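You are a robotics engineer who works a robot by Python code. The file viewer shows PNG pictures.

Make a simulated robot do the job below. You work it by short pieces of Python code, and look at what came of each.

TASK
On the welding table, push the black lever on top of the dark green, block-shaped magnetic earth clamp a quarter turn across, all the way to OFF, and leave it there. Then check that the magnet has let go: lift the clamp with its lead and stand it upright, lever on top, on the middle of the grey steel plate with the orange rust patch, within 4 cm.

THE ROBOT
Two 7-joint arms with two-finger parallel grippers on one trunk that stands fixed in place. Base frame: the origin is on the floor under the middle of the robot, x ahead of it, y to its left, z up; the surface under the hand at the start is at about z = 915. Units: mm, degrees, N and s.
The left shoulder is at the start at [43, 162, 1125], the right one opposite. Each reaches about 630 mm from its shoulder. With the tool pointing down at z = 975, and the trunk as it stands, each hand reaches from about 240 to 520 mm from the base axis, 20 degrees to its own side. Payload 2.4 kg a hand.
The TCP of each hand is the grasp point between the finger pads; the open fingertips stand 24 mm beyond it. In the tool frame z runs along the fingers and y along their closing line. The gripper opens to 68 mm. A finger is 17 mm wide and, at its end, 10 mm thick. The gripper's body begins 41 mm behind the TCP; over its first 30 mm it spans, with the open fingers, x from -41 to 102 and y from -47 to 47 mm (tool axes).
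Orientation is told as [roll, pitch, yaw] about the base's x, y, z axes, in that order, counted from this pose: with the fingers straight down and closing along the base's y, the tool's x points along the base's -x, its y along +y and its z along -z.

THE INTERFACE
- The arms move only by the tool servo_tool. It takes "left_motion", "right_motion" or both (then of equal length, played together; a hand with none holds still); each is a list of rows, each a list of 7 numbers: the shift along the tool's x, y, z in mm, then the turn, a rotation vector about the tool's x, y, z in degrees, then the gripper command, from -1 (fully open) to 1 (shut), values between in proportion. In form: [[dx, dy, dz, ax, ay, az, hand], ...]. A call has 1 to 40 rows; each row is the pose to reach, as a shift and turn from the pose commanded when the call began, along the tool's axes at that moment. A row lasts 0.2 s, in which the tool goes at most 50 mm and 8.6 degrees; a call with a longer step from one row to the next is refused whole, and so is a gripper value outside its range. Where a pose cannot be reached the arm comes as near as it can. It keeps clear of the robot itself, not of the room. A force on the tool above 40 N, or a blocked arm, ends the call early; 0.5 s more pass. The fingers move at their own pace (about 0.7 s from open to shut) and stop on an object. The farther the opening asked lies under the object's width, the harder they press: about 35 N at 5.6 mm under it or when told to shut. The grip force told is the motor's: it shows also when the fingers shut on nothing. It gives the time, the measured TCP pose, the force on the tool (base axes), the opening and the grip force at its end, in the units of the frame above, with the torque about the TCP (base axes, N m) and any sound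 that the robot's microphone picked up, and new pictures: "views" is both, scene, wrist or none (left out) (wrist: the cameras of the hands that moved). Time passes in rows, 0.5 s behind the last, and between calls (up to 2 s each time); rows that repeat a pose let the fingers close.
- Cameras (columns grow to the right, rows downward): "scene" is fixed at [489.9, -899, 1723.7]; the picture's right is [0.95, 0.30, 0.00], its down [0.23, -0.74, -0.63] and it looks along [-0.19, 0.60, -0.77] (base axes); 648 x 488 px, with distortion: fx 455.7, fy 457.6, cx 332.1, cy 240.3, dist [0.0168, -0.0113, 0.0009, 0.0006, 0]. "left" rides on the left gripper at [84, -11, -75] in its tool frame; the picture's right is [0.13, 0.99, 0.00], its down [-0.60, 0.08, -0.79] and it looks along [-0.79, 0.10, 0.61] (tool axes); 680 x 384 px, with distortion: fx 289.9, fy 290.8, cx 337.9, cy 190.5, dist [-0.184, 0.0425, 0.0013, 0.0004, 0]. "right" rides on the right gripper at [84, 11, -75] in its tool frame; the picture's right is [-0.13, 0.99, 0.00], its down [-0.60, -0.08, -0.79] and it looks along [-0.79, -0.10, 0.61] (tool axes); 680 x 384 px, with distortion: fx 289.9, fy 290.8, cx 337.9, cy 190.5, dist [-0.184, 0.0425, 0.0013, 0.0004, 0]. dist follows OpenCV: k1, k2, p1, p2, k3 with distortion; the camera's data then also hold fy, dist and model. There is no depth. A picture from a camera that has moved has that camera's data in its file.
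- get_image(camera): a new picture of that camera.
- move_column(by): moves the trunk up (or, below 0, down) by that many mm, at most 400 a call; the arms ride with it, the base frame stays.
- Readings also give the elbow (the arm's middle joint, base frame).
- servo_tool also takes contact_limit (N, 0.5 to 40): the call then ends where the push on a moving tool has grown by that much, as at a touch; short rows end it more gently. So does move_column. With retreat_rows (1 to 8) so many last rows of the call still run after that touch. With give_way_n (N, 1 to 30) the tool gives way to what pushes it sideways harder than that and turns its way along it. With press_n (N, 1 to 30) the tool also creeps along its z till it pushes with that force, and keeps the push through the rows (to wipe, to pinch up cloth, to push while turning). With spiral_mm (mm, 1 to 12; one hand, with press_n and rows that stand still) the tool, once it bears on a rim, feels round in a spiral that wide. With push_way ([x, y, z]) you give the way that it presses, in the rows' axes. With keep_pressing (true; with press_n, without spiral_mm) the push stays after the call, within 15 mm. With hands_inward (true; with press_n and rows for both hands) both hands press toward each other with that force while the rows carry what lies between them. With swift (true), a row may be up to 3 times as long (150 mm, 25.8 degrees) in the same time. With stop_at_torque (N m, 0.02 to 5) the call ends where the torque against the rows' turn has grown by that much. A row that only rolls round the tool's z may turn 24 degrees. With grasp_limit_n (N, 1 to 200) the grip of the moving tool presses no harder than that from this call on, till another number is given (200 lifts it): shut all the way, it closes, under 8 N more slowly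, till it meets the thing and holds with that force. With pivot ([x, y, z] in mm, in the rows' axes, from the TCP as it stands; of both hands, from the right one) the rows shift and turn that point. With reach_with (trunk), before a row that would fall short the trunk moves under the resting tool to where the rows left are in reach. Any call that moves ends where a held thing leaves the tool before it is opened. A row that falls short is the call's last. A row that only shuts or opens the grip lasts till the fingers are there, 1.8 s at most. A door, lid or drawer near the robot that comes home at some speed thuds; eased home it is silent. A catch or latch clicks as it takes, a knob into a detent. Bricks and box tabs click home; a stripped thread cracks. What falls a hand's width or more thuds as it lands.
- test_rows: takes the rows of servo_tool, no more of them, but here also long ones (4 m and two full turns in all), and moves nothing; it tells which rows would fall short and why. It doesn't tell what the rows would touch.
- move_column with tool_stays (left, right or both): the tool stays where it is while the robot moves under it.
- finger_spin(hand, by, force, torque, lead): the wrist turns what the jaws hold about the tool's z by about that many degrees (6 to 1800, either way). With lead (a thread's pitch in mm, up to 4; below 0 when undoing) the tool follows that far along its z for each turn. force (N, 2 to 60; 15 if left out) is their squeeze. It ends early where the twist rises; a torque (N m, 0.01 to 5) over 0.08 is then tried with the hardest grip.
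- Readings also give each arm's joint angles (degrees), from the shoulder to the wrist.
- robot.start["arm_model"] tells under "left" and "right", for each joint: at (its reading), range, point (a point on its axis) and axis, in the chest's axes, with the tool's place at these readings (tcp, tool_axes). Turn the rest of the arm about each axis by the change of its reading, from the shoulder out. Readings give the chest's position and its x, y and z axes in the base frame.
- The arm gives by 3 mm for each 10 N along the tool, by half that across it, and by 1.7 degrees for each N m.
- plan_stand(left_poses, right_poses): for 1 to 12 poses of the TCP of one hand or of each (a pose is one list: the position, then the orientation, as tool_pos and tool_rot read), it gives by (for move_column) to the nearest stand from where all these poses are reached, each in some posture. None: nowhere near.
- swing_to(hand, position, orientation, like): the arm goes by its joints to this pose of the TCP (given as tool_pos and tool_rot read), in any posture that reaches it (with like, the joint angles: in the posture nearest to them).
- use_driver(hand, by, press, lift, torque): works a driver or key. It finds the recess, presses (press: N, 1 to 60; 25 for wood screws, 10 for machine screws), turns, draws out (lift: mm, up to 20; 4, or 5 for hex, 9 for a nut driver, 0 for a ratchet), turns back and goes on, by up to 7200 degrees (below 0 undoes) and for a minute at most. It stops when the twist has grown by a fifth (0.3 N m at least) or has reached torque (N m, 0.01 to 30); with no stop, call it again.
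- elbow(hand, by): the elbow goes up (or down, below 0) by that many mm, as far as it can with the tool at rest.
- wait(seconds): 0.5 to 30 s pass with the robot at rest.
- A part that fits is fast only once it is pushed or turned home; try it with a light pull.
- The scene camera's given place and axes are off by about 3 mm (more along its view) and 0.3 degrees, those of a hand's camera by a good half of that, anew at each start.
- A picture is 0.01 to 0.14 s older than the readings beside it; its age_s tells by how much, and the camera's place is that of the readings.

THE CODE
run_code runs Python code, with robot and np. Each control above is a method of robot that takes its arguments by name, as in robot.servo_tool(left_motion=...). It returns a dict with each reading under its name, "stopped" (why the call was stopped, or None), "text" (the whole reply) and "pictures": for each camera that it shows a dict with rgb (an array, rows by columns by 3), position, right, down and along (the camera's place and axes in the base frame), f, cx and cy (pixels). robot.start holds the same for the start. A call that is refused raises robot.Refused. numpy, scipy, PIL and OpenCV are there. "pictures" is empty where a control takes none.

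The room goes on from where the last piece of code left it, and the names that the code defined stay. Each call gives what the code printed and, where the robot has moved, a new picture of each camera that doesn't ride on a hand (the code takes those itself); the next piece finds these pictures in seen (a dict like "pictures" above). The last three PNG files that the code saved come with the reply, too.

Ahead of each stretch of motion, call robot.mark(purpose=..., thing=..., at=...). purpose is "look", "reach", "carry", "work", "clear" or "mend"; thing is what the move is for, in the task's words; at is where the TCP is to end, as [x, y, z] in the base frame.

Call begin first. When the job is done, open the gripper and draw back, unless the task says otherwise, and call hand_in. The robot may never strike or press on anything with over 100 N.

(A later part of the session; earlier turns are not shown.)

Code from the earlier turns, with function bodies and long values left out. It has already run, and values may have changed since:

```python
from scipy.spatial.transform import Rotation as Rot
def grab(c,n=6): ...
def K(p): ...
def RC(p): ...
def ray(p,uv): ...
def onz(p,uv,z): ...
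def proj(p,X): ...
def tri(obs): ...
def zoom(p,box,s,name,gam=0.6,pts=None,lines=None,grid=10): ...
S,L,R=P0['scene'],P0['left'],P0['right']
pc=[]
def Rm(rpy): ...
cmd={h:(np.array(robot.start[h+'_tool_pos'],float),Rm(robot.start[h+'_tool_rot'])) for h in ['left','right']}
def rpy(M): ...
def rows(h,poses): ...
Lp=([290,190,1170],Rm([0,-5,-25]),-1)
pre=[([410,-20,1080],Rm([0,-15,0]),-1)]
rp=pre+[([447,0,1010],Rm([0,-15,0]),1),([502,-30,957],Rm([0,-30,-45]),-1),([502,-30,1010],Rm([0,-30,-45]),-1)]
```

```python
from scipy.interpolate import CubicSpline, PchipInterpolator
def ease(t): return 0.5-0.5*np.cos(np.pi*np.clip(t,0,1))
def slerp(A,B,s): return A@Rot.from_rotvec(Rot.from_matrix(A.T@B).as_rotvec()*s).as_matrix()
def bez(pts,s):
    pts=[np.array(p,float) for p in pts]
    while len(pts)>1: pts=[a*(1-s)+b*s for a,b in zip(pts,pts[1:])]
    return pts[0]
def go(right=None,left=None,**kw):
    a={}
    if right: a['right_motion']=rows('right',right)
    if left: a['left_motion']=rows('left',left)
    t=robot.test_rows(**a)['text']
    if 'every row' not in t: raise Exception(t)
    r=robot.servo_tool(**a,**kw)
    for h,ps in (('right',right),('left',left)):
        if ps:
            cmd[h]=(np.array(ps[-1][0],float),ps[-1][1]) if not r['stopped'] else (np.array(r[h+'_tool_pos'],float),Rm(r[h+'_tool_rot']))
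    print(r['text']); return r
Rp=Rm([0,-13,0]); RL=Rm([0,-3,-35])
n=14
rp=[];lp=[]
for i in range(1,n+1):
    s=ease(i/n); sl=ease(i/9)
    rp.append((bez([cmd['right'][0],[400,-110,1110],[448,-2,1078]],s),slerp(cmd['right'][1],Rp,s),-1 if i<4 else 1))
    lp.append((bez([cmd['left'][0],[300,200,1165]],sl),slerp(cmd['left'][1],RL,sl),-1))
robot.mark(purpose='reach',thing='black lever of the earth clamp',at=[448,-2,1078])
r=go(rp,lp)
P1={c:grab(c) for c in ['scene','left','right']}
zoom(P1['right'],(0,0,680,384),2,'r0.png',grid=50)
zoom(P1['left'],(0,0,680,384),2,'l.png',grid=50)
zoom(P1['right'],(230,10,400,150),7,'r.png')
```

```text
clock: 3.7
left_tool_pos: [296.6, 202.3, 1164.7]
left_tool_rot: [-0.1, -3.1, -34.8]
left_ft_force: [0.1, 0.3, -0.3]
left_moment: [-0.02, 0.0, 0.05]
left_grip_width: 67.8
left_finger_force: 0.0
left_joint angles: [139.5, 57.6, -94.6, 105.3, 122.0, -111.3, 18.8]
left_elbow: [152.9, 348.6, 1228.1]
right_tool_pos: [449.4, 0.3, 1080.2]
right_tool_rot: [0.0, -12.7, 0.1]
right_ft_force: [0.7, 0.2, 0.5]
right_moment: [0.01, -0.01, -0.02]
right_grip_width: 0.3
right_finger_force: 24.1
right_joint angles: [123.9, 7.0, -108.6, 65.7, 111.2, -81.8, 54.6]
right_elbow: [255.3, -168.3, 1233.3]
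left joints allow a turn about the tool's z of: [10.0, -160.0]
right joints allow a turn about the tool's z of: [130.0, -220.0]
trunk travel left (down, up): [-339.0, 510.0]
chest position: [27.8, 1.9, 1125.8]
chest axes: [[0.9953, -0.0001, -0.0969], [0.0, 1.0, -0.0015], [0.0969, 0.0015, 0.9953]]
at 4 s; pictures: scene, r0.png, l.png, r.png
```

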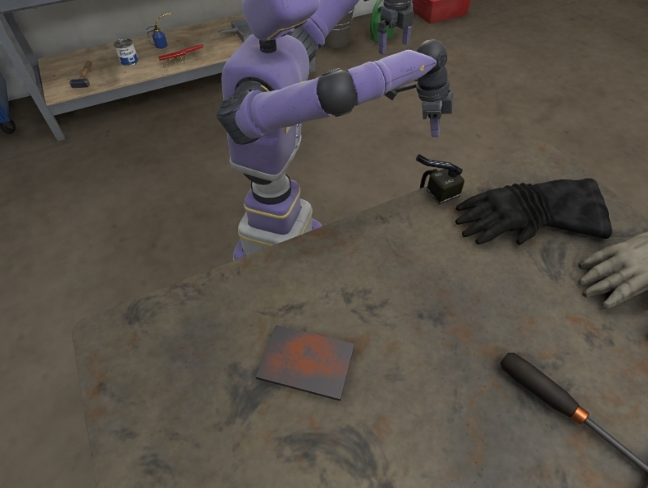

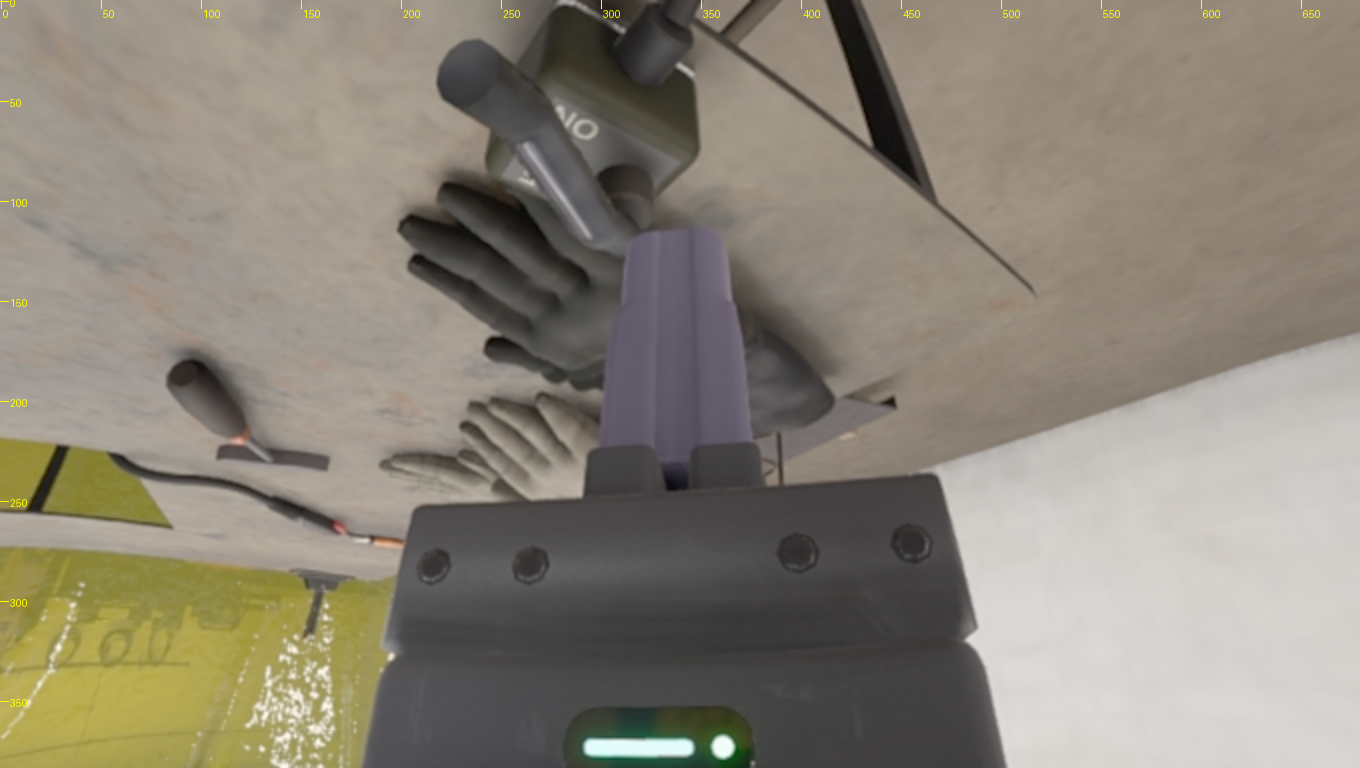

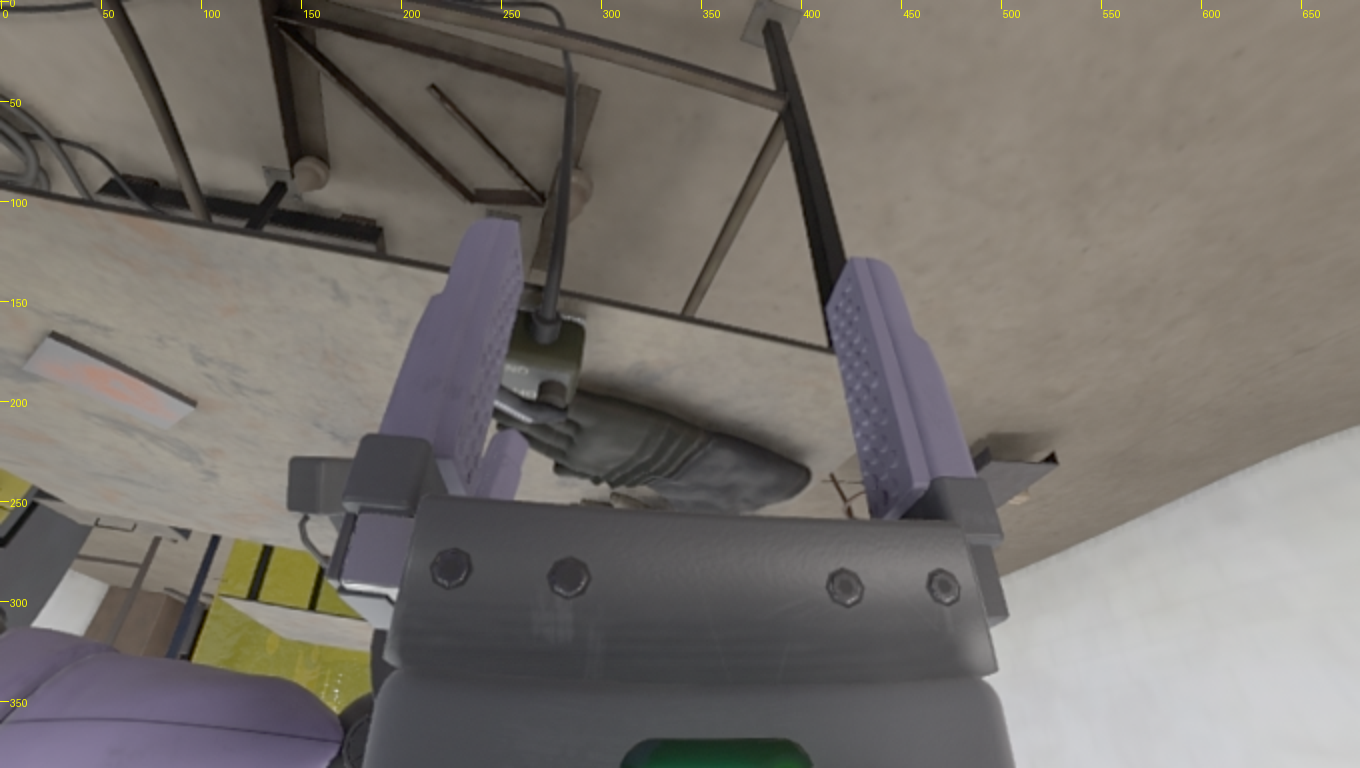

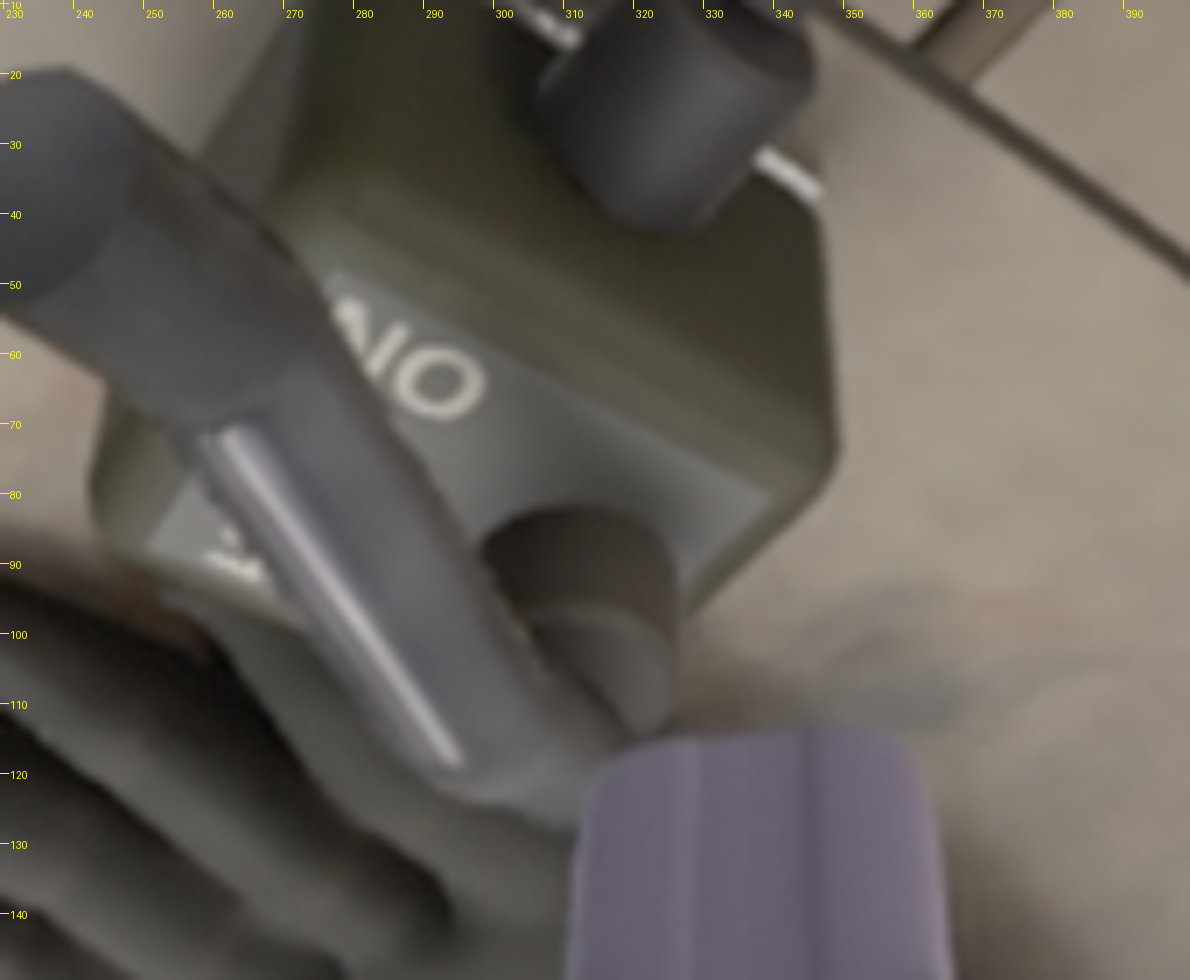

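```python
R1,L1=P1['right'],P1['left']
print('O',*tri([(S,(440,173.5)),(L,(266.5,125)),(R,(503.5,158.5)),(R1,(292.3,64.2))]))
print('O rr',*tri([(R,(503.5,158.5)),(R1,(292.3,64.2))]))
print('tip',*tri([(S,(417,157)),(L,(246.5,107.5)),(R,(523,152.5)),(R1,(233.5,36))]))
print('bend1',*tri([(S,(428,162)),(R,(515,160)),(R1,(266,58))]))
print('bend2',*tri([(S,(448,165)),(R,(507,182)),(R1,(297,112))]))
for z in (968,970,972):
  print([onz(R1,uv,z) for uv in [(339.5,80),(278,48),(250,88)]])
from scipy.optimize import least_squares
sil=[(R1,[(346.7,44),(348,60),(349.5,72),(347.5,79),(342,85),(330,95),(244.7,66),(242.3,78),(244.5,87),(252,93),(270,99.5)]),
(L,[(299,119),(297.3,133),(296,138.5),(290,143),(283,147.3)]),
(S,[(427.5,186),(429.7,177),(463.5,180),(460.3,191),(461,176.5),(444,169.3),(439,170.5)])]
def sdf(q,X):
    cx,cy,a,hu,hv,zt,rr=q;c,s=np.cos(a),np.sin(a);d=X-[cx,cy,0]
    u=d[:,0]*c+d[:,1]*s;v=d[:,0]*s-d[:,1]*c
    e=np.stack([abs(u)-hu+rr,abs(v)-hv+rr,np.maximum(X[:,2]-zt+rr,915-X[:,2])],1)
    return np.linalg.norm(np.maximum(e,0),axis=1)+np.minimum(e.max(1),0)-rr
def mkrays(sil):
  rs=[]
  for p,uvs in sil:
    for uv in uvs:
        d=ray(p,uv);t0=(np.array([506,-34,950])-p['position'])@d
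        rs.append((p['position']+np.outer(t0+np.arange(-70,70,.25),d),min(1,350/t0)))
  return rs
rs=mkrays(sil)
f=lambda q:[sdf(q,X).min()*w for X,w in rs]+[(q[5]-970)*.5,(q[6]-6)*.3]
o=least_squares(f,[506,-34,np.pi/4,31,27,970,6],diff_step=1e-4);print(o.x,np.degrees(o.x[2]),np.round(o.fun,1))
def circ(c,r,z): return [[c[0]+r*np.cos(t),c[1]+r*np.sin(t),z] for t in np.linspace(0,6.284,40)]
ln=[circ((517,-24),10,970),circ((517,-24),10,983)]
zoom(R1,(210,0,370,140),7,'r.png',lines=ln)
zoom(S,(405,145,485,215),12,'s.png',lines=ln)
zoom(L1,(235,140,315,220),10,'l.png',lines=ln)
```

```text
O [486.9 -32.6 971.5] [array([-0.7, -0. ]), array([-0.2, -0.9]), array([-1.2,  1.6]), array([ 3.1, -0.1])]
O rr [482.5 -33.4 974.3] [array([-0.2,  1. ]), array([ 0.1, -2.1])]
tip [ 426.9  -43.1 1016.7] [array([-0.3, -0.2]), array([-0.5, -1.1]), array([-1.1,  1.4]), array([ 3.3, -0.9])]
bend1 [ 453.7  -38.1 1003.2] [array([-0.6,  0.1]), array([-0.6,  0.8]), array([2.2, 0.2])]
bend2 [ 501.1  -32.7 1002.1] [array([-0.3,  0.1]), array([-0.4,  1.2]), array([ 1. , -1.6])]
[array([510.6,  -4.2, 968. ]), array([473.8, -41.7, 968. ]), array([506.2, -74.4, 968. ])]
[array([508.7,  -4.1, 970. ]), array([472.4, -41.1, 970. ]), array([504.4, -73.4, 970. ])]
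[array([506.7,  -3.9, 972. ]), array([470.9, -40.5, 972. ]), array([502.5, -72.4, 972. ])]
[507.1 -38.1   0.8  33.7  30.6 970.3   7.3] 43.92192192806793 [-1.2 -1.1 -0.6 -1.3 -0.9 -1.5  0.3  0.1 -0.4  0.8 -0.2  1.5  1.8  1.7
  1.5  1.5 -0.5 -0.6 -0.2 -1.1  0.2 -0.1  0.3  0.1  0.4]
at 4 s; pictures: r.png, s.png, l.png
```

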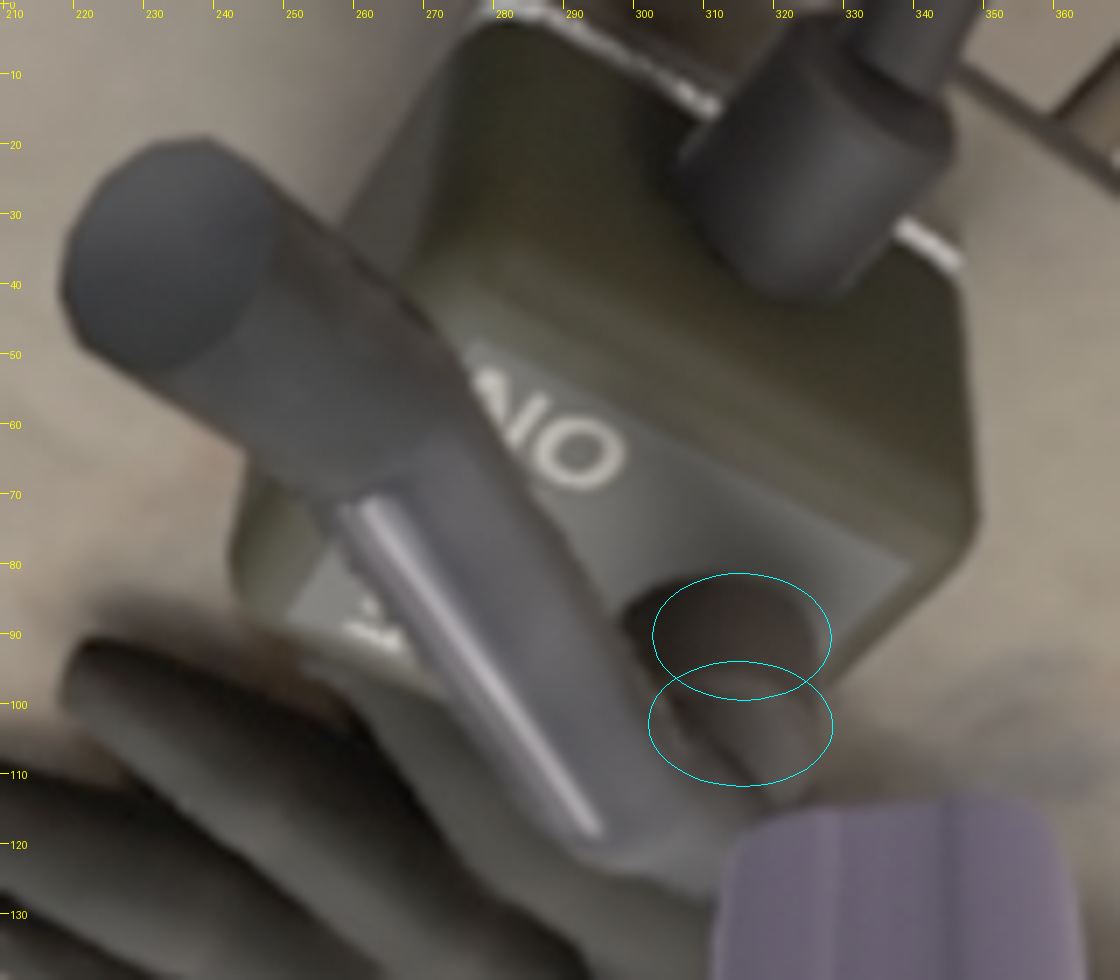

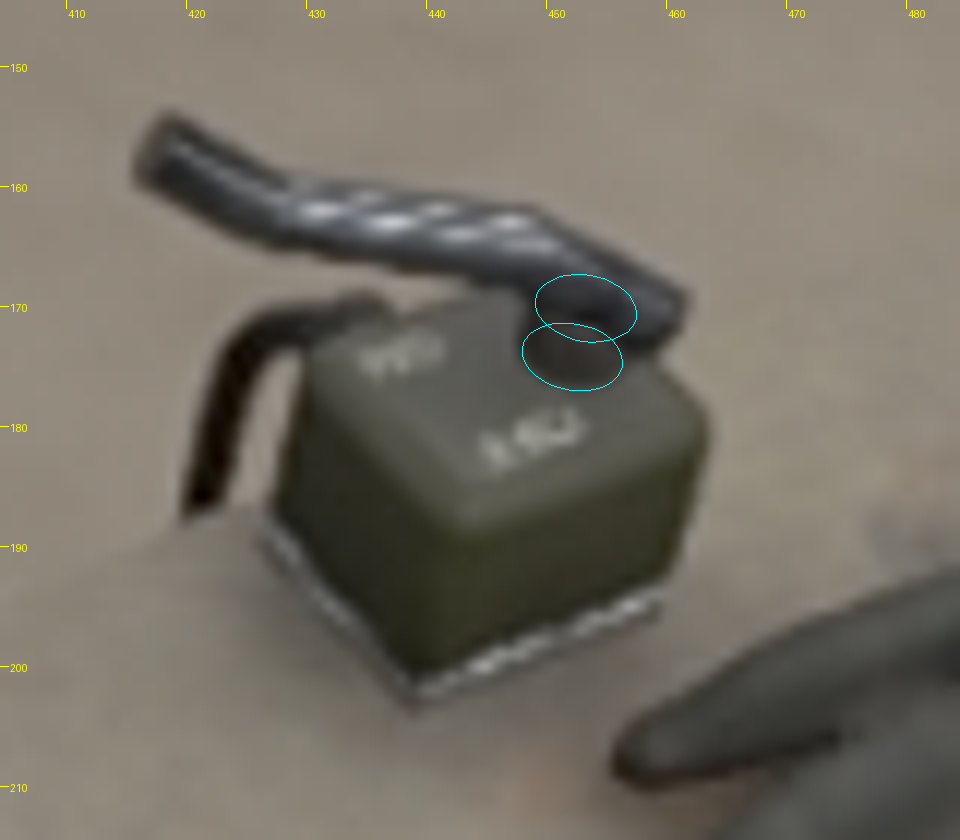

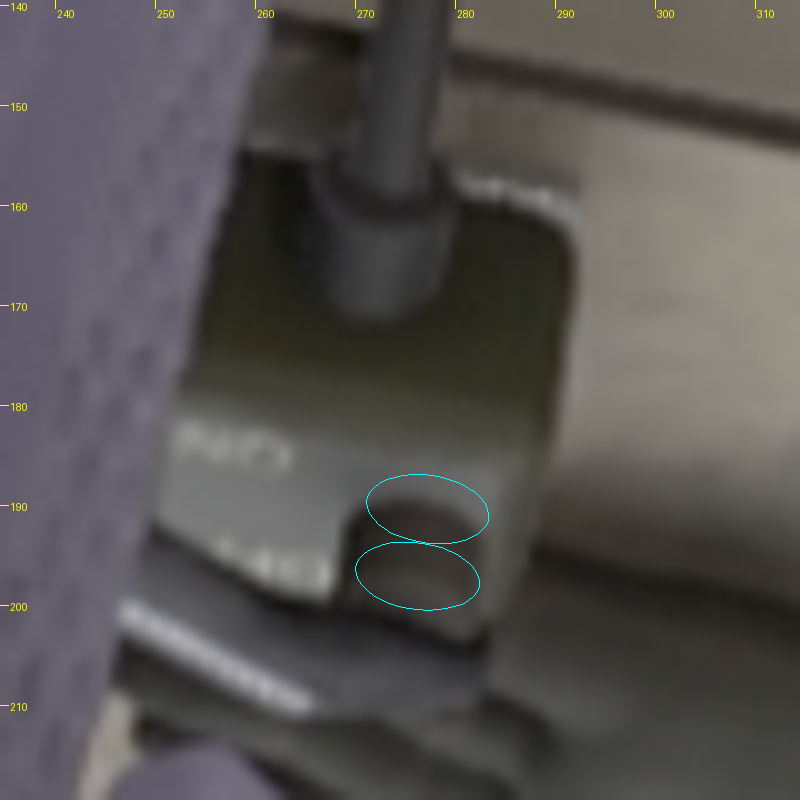

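```python
def sync(h='right'):
    r=robot.get_image(camera=h)
    if h+'_tool_pos' in r:
        cmd[h]=(np.array(r[h+'_tool_pos'],float),Rm(r[h+'_tool_rot']))
    else: print('no pose',r.keys())
    return r
rr_=sync();print(rr_['text'])
if 'right_tool_pos' not in rr_: cmd['right']=(np.array(r['right_tool_pos'],float),Rm(r['right_tool_rot']))
H=np.array([516.5,-26.])
def pushp(phi,rho=67,z=1010):
    a=np.radians(phi);d=np.array([np.cos(a),np.sin(a)]);n=np.array([-d[1],d[0]])
    c0=np.array([10.,-9.5]);c1=np.array([10.,9.5])
    p=H+rho*d-4*n-c0-n*max(0,(c1-c0)@n)
    return np.array([*p,z])
p0=cmd['right'][0]
ps=[(bez([p0,[440,-4,1025],pushp(178)],ease(i/6)),Rp,1) for i in range(1,7)]
robot.mark(purpose='reach',thing='black lever of the earth clamp',at=list(pushp(178)))
r=go(ps)
if not r['stopped']:
    robot.mark(purpose='work',thing='black lever of the earth clamp',at=list(pushp(243)))
    r=go([(pushp(a),Rp,1) for a in np.linspace(178,243,17)[1:]],contact_limit=32)
def look():
    P={c:grab(c,4) for c in ['scene','left','right']}
    zoom(P['right'],(130,0,560,260),3,'r.png',grid=20)
    zoom(P['scene'],(400,130,490,220),10,'s.png')
    zoom(P['left'],(235,140,315,220),10,'l.png')
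    return P
P2=look()
```

```text
no pose dict_keys(['stopped', 'text', 'taken', 'pictures'])
taken
clock: 6.0
left_tool_pos: [296.4, 201.9, 1165.0]
left_tool_rot: [-0.1, -3.1, -34.8]
left_ft_force: [-0.5, 0.1, 0.2]
left_moment: [-0.03, 0.01, -0.03]
left_grip_width: 67.8
left_finger_force: 0.0
left_joint angles: [139.5, 57.5, -94.6, 105.2, 122.0, -111.3, 18.8]
left_elbow: [152.9, 348.6, 1228.1]
right_tool_pos: [436.9, -10.7, 1010.7]
right_tool_rot: [0.0, -13.3, 0.0]
right_ft_force: [0.2, 0.3, 0.2]
right_moment: [0.0, 0.01, -0.01]
right_grip_width: 0.3
right_finger_force: 24.1
right_joint angles: [119.5, 12.5, -114.2, 81.0, 104.6, -70.4, 63.8]
right_elbow: [264.2, -189.9, 1213.8]
right joints allow a turn about the tool's z of: [110.0, -230.0]
trunk travel left (down, up): [-339.0, 510.0]
chest position: [27.8, 1.6, 1125.7]
chest axes: [[0.9953, -0.0001, -0.0969], [0.0, 1.0, -0.0012], [0.0969, 0.0012, 0.9953]]
clock: 9.5
left_tool_pos: [296.6, 201.1, 1165.8]
left_tool_rot: [-0.1, -3.1, -34.8]
left_ft_force: [0.4, 0.4, -0.2]
left_moment: [0.01, 0.02, 0.0]
left_grip_width: 67.8
left_finger_force: 0.1
left_joint angles: [139.6, 57.7, -94.5, 105.3, 122.1, -111.4, 18.7]
left_elbow: [149.0, 348.6, 1228.9]
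right_tool_pos: [470.7, -76.3, 1010.2]
right_tool_rot: [0.1, -13.0, 0.0]
right_ft_force: [-0.3, 0.5, 0.5]
right_moment: [0.0, 0.0, 0.0]
right_grip_width: 0.3
right_finger_force: 23.9
right_joint angles: [116.8, 20.7, -114.0, 75.0, 103.6, -71.8, 50.5]
right_elbow: [262.6, -227.4, 1199.8]
right joints allow a turn about the tool's z of: [130.0, -220.0]
trunk travel left (down, up): [-339.0, 510.0]
chest position: [29.1, 0.7, 1126.5]
chest axes: [[0.9953, -0.0001, -0.097], [0.0, 1.0, -0.0009], [0.097, 0.0009, 0.9953]]
at 9 s; pictures: scene, r.png, s.png, l.png
```

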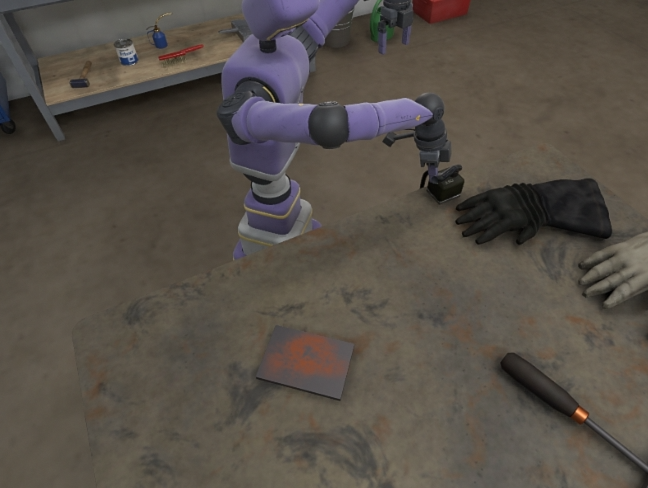

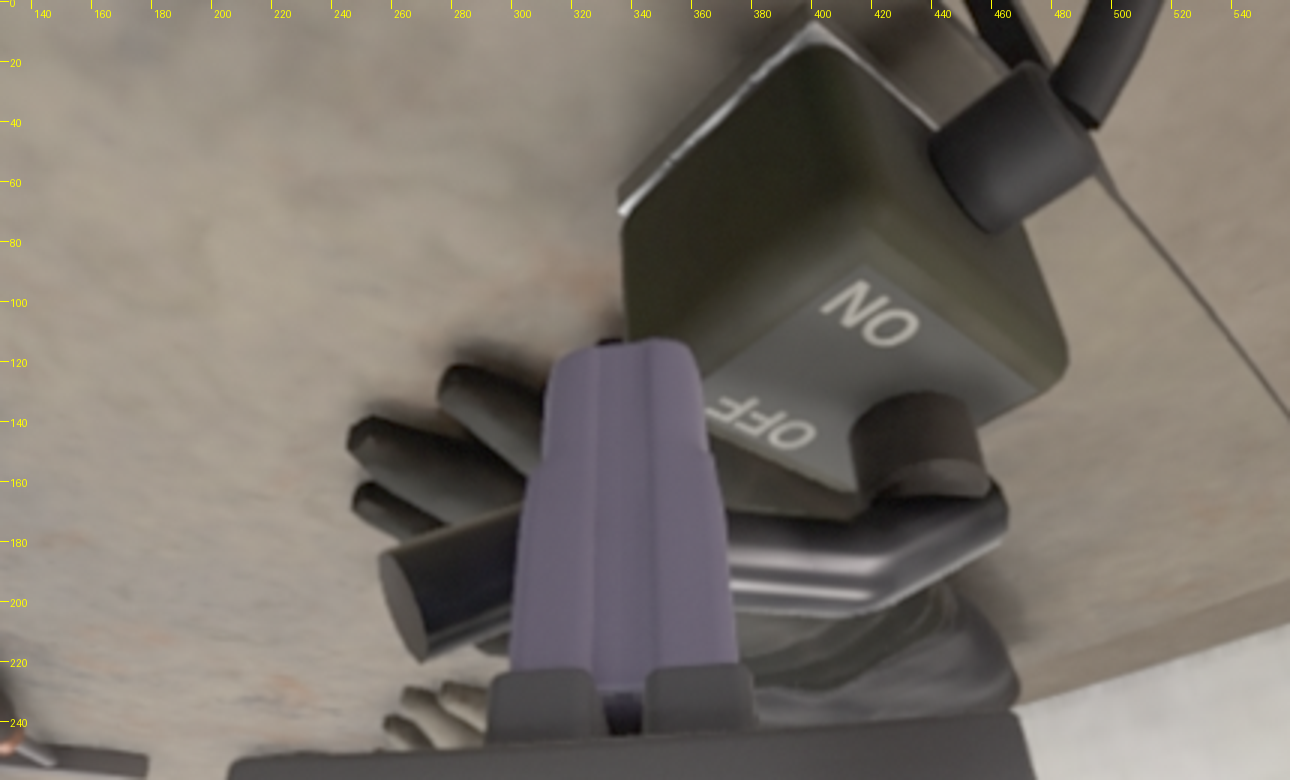

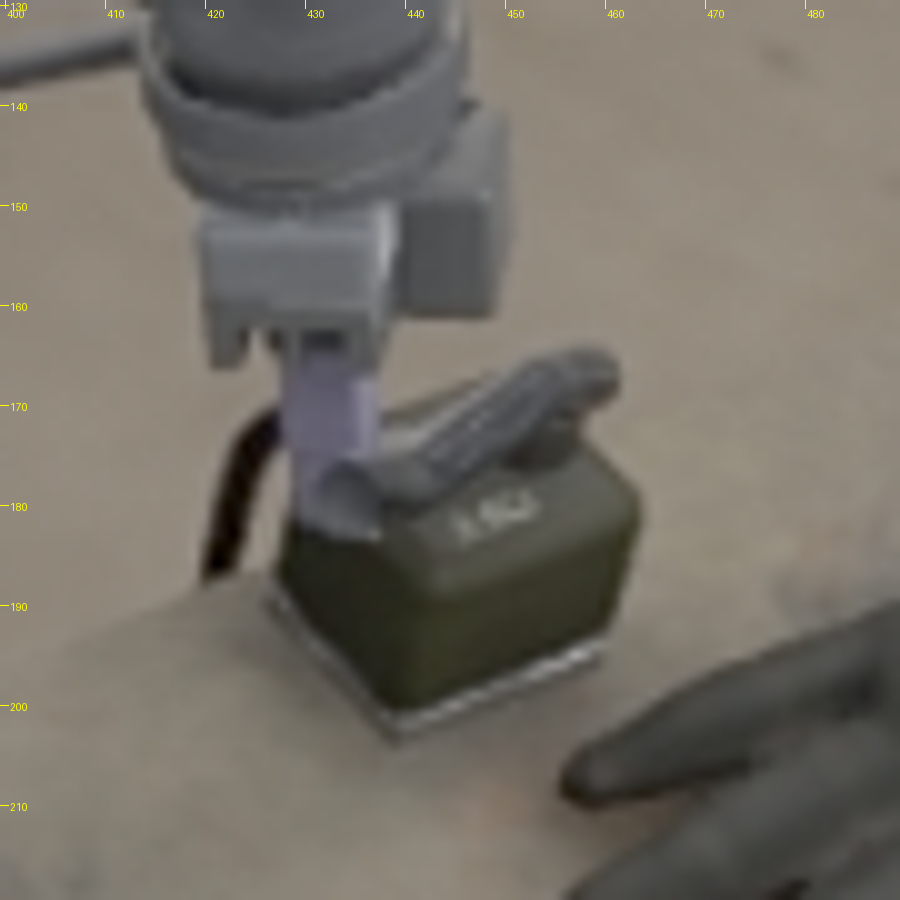

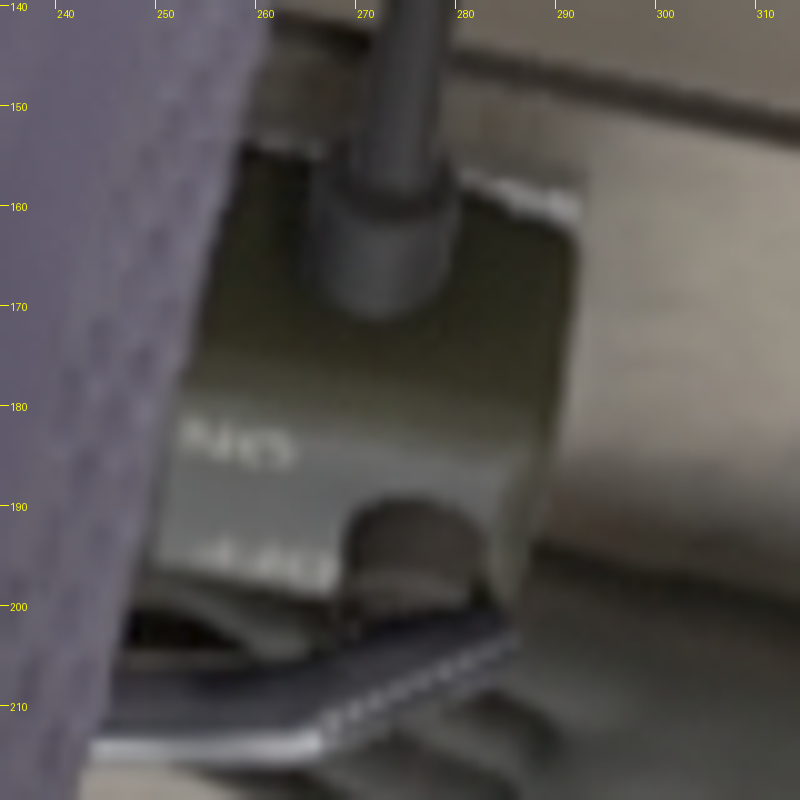

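```python
R2,S2,L2=P2['right'],P2['scene'],P2['left']
tip2,e=tri([(S2,(433.7,178.7)),(R2,(263.5,201))]);print(tip2,e)
tip1,e=tri([(S,(417,157)),(R1,(233.5,36))]);print(tip1,e)
for t in (tip1,tip2): print(np.degrees(np.arctan2(*(t[:2]-H)[::-1]))%360,np.linalg.norm(t[:2]-H))
print('O',*tri([(R1,(292.3,64.2)),(R2,(427.5,108.7))]))
print('O',*tri([(R1,(292.3,64.2)),(R2,(427.5,108.7)),(S,(440,173.5)),(L,(266.5,125)),(L2,(261,184.5))]))
print('flat corner',*tri([(R1,(277.5,47.7)),(R2,(418,87.5))]),*tri([(R1,(339.5,80)),(R2,(474.5,129))]))
for z in (913,915,917): print([onz(R2,uv,z) for uv in [(399,0),(335,61.5)]],onz(R1,(346.5,32),z))
sil2=[(R2,[(336.5,78),(338.7,108),(471.5,76),(480,99),(485.5,117),(483,126),(470,134),(459,140),(412,164),(385,153),(369,146)]),sil[0]]
rs=mkrays(sil2)
f=lambda q:[sdf(q,X).min()*w for X,w in rs]+[(q[5]-970)*.3,(q[6]-7)*.3]
o=least_squares(f,[506,-34,np.pi/4,31,27,970,6],diff_step=1e-4);print(o.x,np.degrees(o.x[2]),np.round(o.fun,1))
zoom(R2,(325,0,505,180),6,'r.png',lines=[circ(H,11,970),circ(H,11,983)])
```

```text
[ 477.9 -107.6 1018.6] [array([ 0., -0.]), array([-0.2, -0.2])]
[ 427.4  -44.6 1017.1] [array([-0.2,  0.1]), array([0.7, 1. ])]
191.802604322631 90.99573530684629
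244.6912245818067 90.27795907030583
O [482.4 -33.3 976.4] [array([ 0.1, -0.2]), array([-0.2,  0.4])]
O [487.5 -33.  972.4] [array([2.6, 1.5]), array([-2.4,  0.8]), array([-0.4, -0.1]), array([-0.7, -0.1]), array([ 0. , -0.6])]
flat corner [467.5 -39.4 976.3] [array([-0.,  0.]), array([-0.1,  0. ])] [504.3  -3.7 974.6] [array([-0.,  0.]), array([-0., -0.])]
[array([464.1, -38.2, 913. ]), array([503.1, -78.4, 913. ])] [507.6   3.9 913. ]
[array([462.9, -38.5, 915. ]), array([501.4, -78.3, 915. ])] [506.2   3.9 915. ]
[array([461.7, -38.9, 917. ]), array([499.7, -78.1, 917. ])] [504.8   4.  917. ]
[501.9 -36.9   0.8  32.3  29.6 975.    7.3] 44.97418216138556 [-0.2 -0.8  0.1  0.2 -0.  -0.  -0.2 -0.1  0.1 -0.2 -0.2 -0.4 -0.3  0.2
  0.2  0.5 -0.3  0.5  0.3 -0.1  0.9  0.1  1.5  0.1]
at 9 s; pictures: r.png
```

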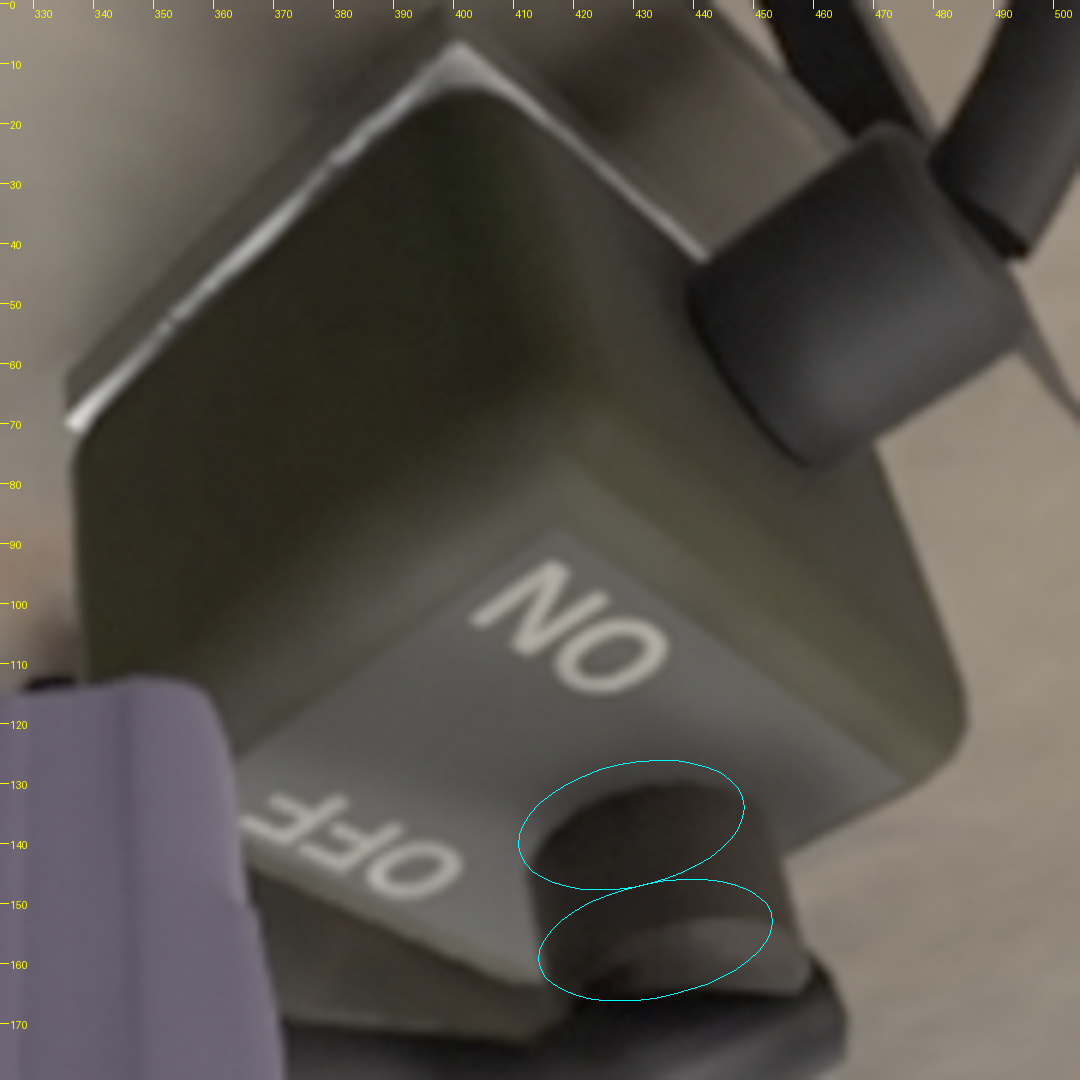

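```python
robot.mark(purpose='work',thing='black lever of the earth clamp',at=list(pushp(279)))
r=go([(pushp(a),Rp,1) for a in list(np.linspace(243,275,9)[1:])+[277.5,279]],contact_limit=15)
P3=look()
```

```text
clock: 11.8
left_tool_pos: [296.7, 201.2, 1165.8]
left_tool_rot: [-0.1, -3.1, -34.8]
left_ft_force: [-0.5, 0.1, -0.9]
left_moment: [-0.03, -0.01, -0.01]
left_grip_width: 67.8
left_finger_force: 0.0
left_joint angles: [139.6, 57.7, -94.5, 105.3, 122.1, -111.5, 18.8]
left_elbow: [152.7, 352.9, 1226.2]
right_tool_pos: [507.7, -84.9, 1010.6]
right_tool_rot: [0.1, -13.1, -0.1]
right_ft_force: [0.5, -0.1, 1.3]
right_moment: [0.01, -0.02, -0.03]
right_grip_width: 0.3
right_finger_force: 23.5
right_joint angles: [111.9, 14.9, -111.9, 55.8, 105.0, -74.4, 38.4]
right_elbow: [273.4, -196.4, 1183.1]
right joints allow a turn about the tool's z of: [140.0, -210.0]
trunk travel left (down, up): [-339.0, 510.0]
chest position: [29.4, 0.8, 1126.5]
chest axes: [[0.9953, -0.0001, -0.0972], [0.0, 1.0, -0.001], [0.0972, 0.001, 0.9953]]
heard: click
at 12 s; pictures: scene, r.png, s.png, l.png
```

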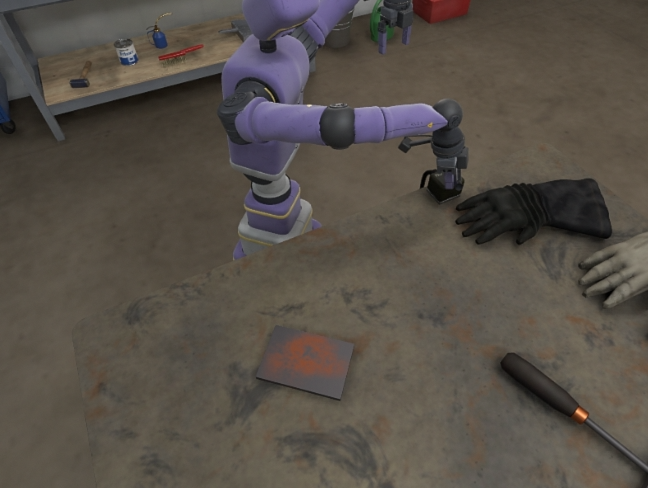

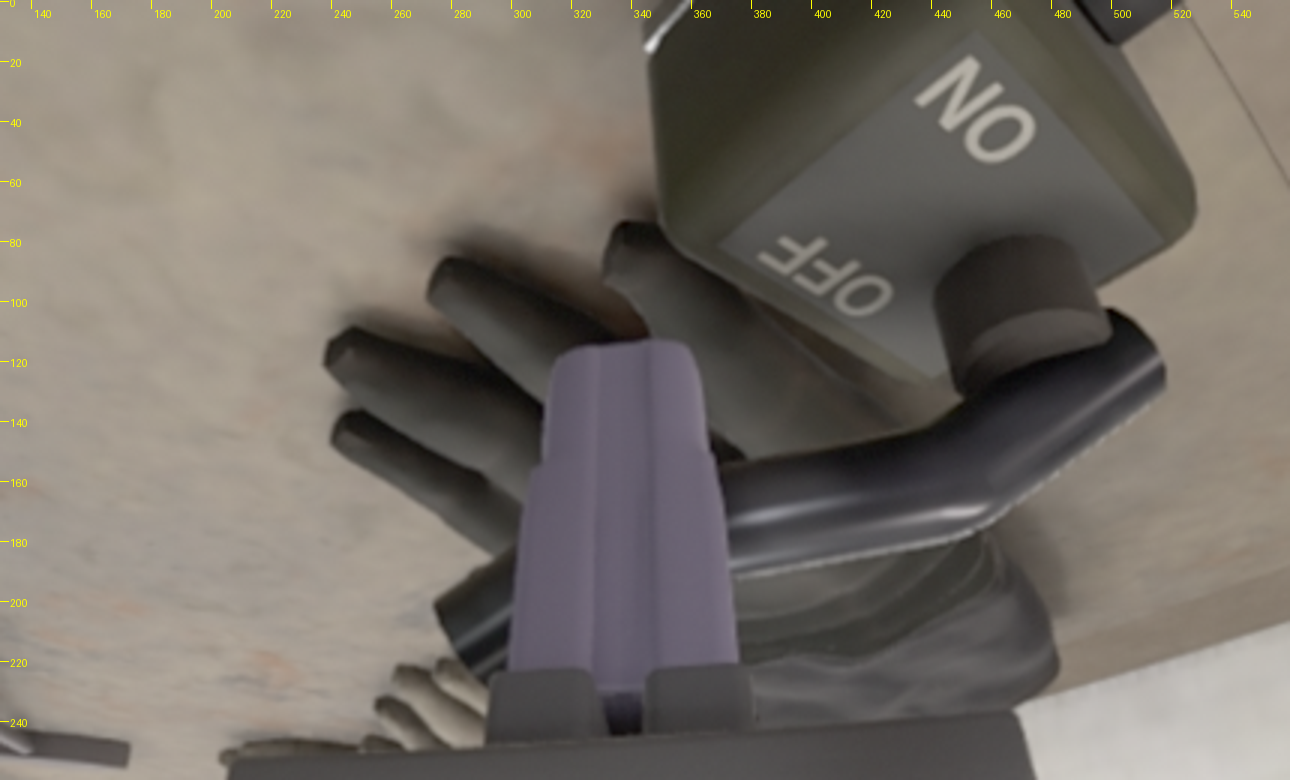

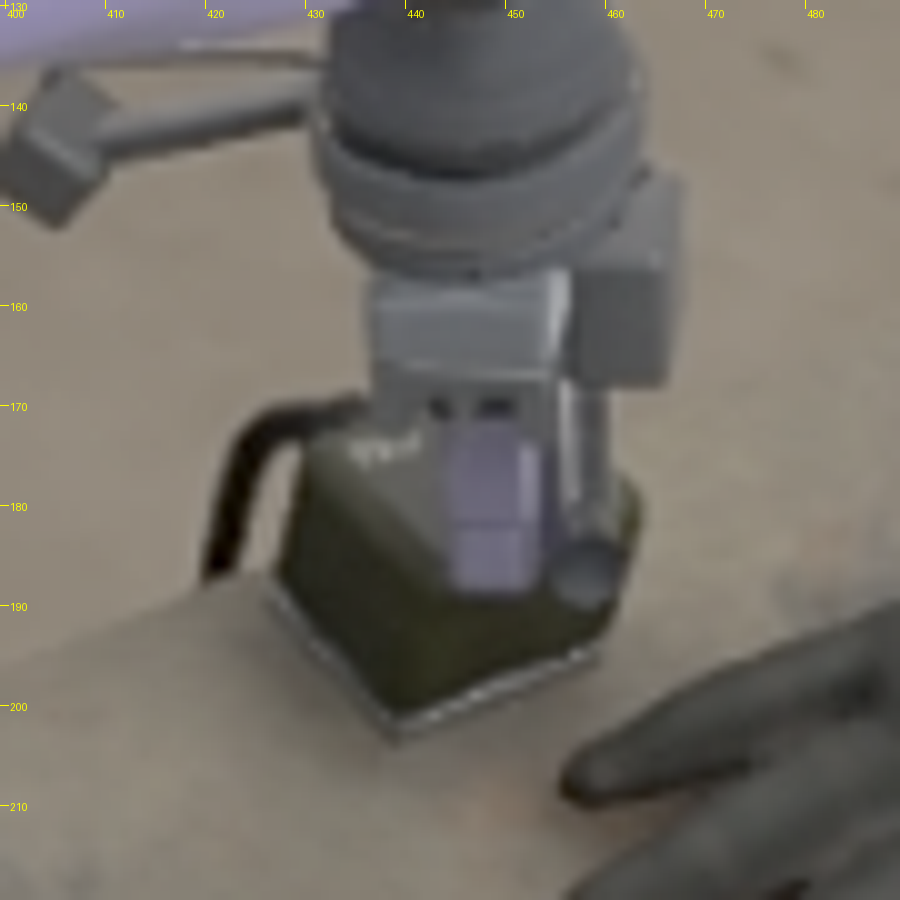

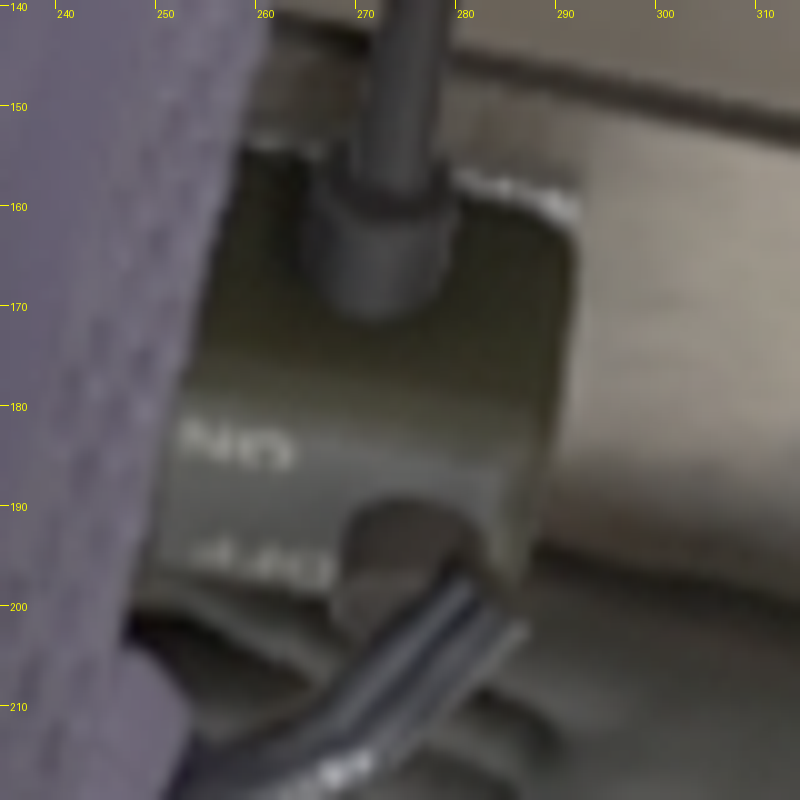

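```python
R3,S3,L3=P3['right'],P3['scene'],P3['left']
tip3,e=tri([(S3,(458.3,186.7)),(R3,(281.5,215.5))]);print(tip3,e)
T=[onz(S,uv,1017)[:2] for uv in [(417,157),(433.7,178.7),(458.3,186.7)]];print(T)
for h in ([516.5,-26],[513,-26],[515,-24]):
    print([(round(np.degrees(np.arctan2(*(t-h)[::-1]))%360,1),round(np.linalg.norm(t-h),1)) for t in T])
print('O',*tri([(R1,(292.3,64.2)),(R2,(427.5,108.7)),(R3,(464,43.5))]))
A=tri([(R1,(277.5,47.7)),(R2,(418,87.5)),(R3,(454.5,9.7))]);B=tri([(R1,(339.5,80)),(R2,(475.5,129.5)),(R3,(517.5,81))]);C=tri([(R1,(250,88)),(R3,(368.7,81))]);print(A,B,C,sep='\n')
print(np.linalg.norm(A[0]-B[0]),np.linalg.norm(A[0]-C[0]))
zoom(R3,(335,0,545,200),6,'r.png',lines=[circ([513,-25.5],11,975),circ([513,-25.5],11,988)])
zoom(R3,(255,100,395,250),6,'r2.png')
```

```text
[ 533.7 -115.9 1017. ] [array([-0.2,  0.2]), array([0.8, 0.9])]
[array([427.9, -44.1]), array([ 477.8, -106. ]), array([ 534. , -115.1])]
[(np.float64(191.5), np.float64(90.5)), (np.float64(244.2), np.float64(88.8)), (np.float64(281.1), np.float64(90.8))]
[(np.float64(192.0), np.float64(87.0)), (np.float64(246.3), np.float64(87.4)), (np.float64(283.3), np.float64(91.6))]
[(np.float64(193.0), np.float64(89.4)), (np.float64(245.6), np.float64(90.0)), (np.float64(281.8), np.float64(93.1))]
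O [482.3 -33.6 975.5] [array([-0.3, -1.1]), array([-1.2, -1.1]), array([1.7, 3.5])]
(array([467.7, -39.8, 975.2]), [array([-0.4, -0.6]), array([-1.5, -1.3]), array([2.3, 3. ])])
(array([503.8,  -3.7, 974.6]), [array([-0.1, -0.4]), array([-0.8, -0.9]), array([0.9, 1.8])])
(array([498.5, -70.6, 974.7]), [array([-0.2, -1.5]), array([0. , 2.7])])
51.086578467545834 43.557616059570734
at 12 s; pictures: r.png, r2.png
```

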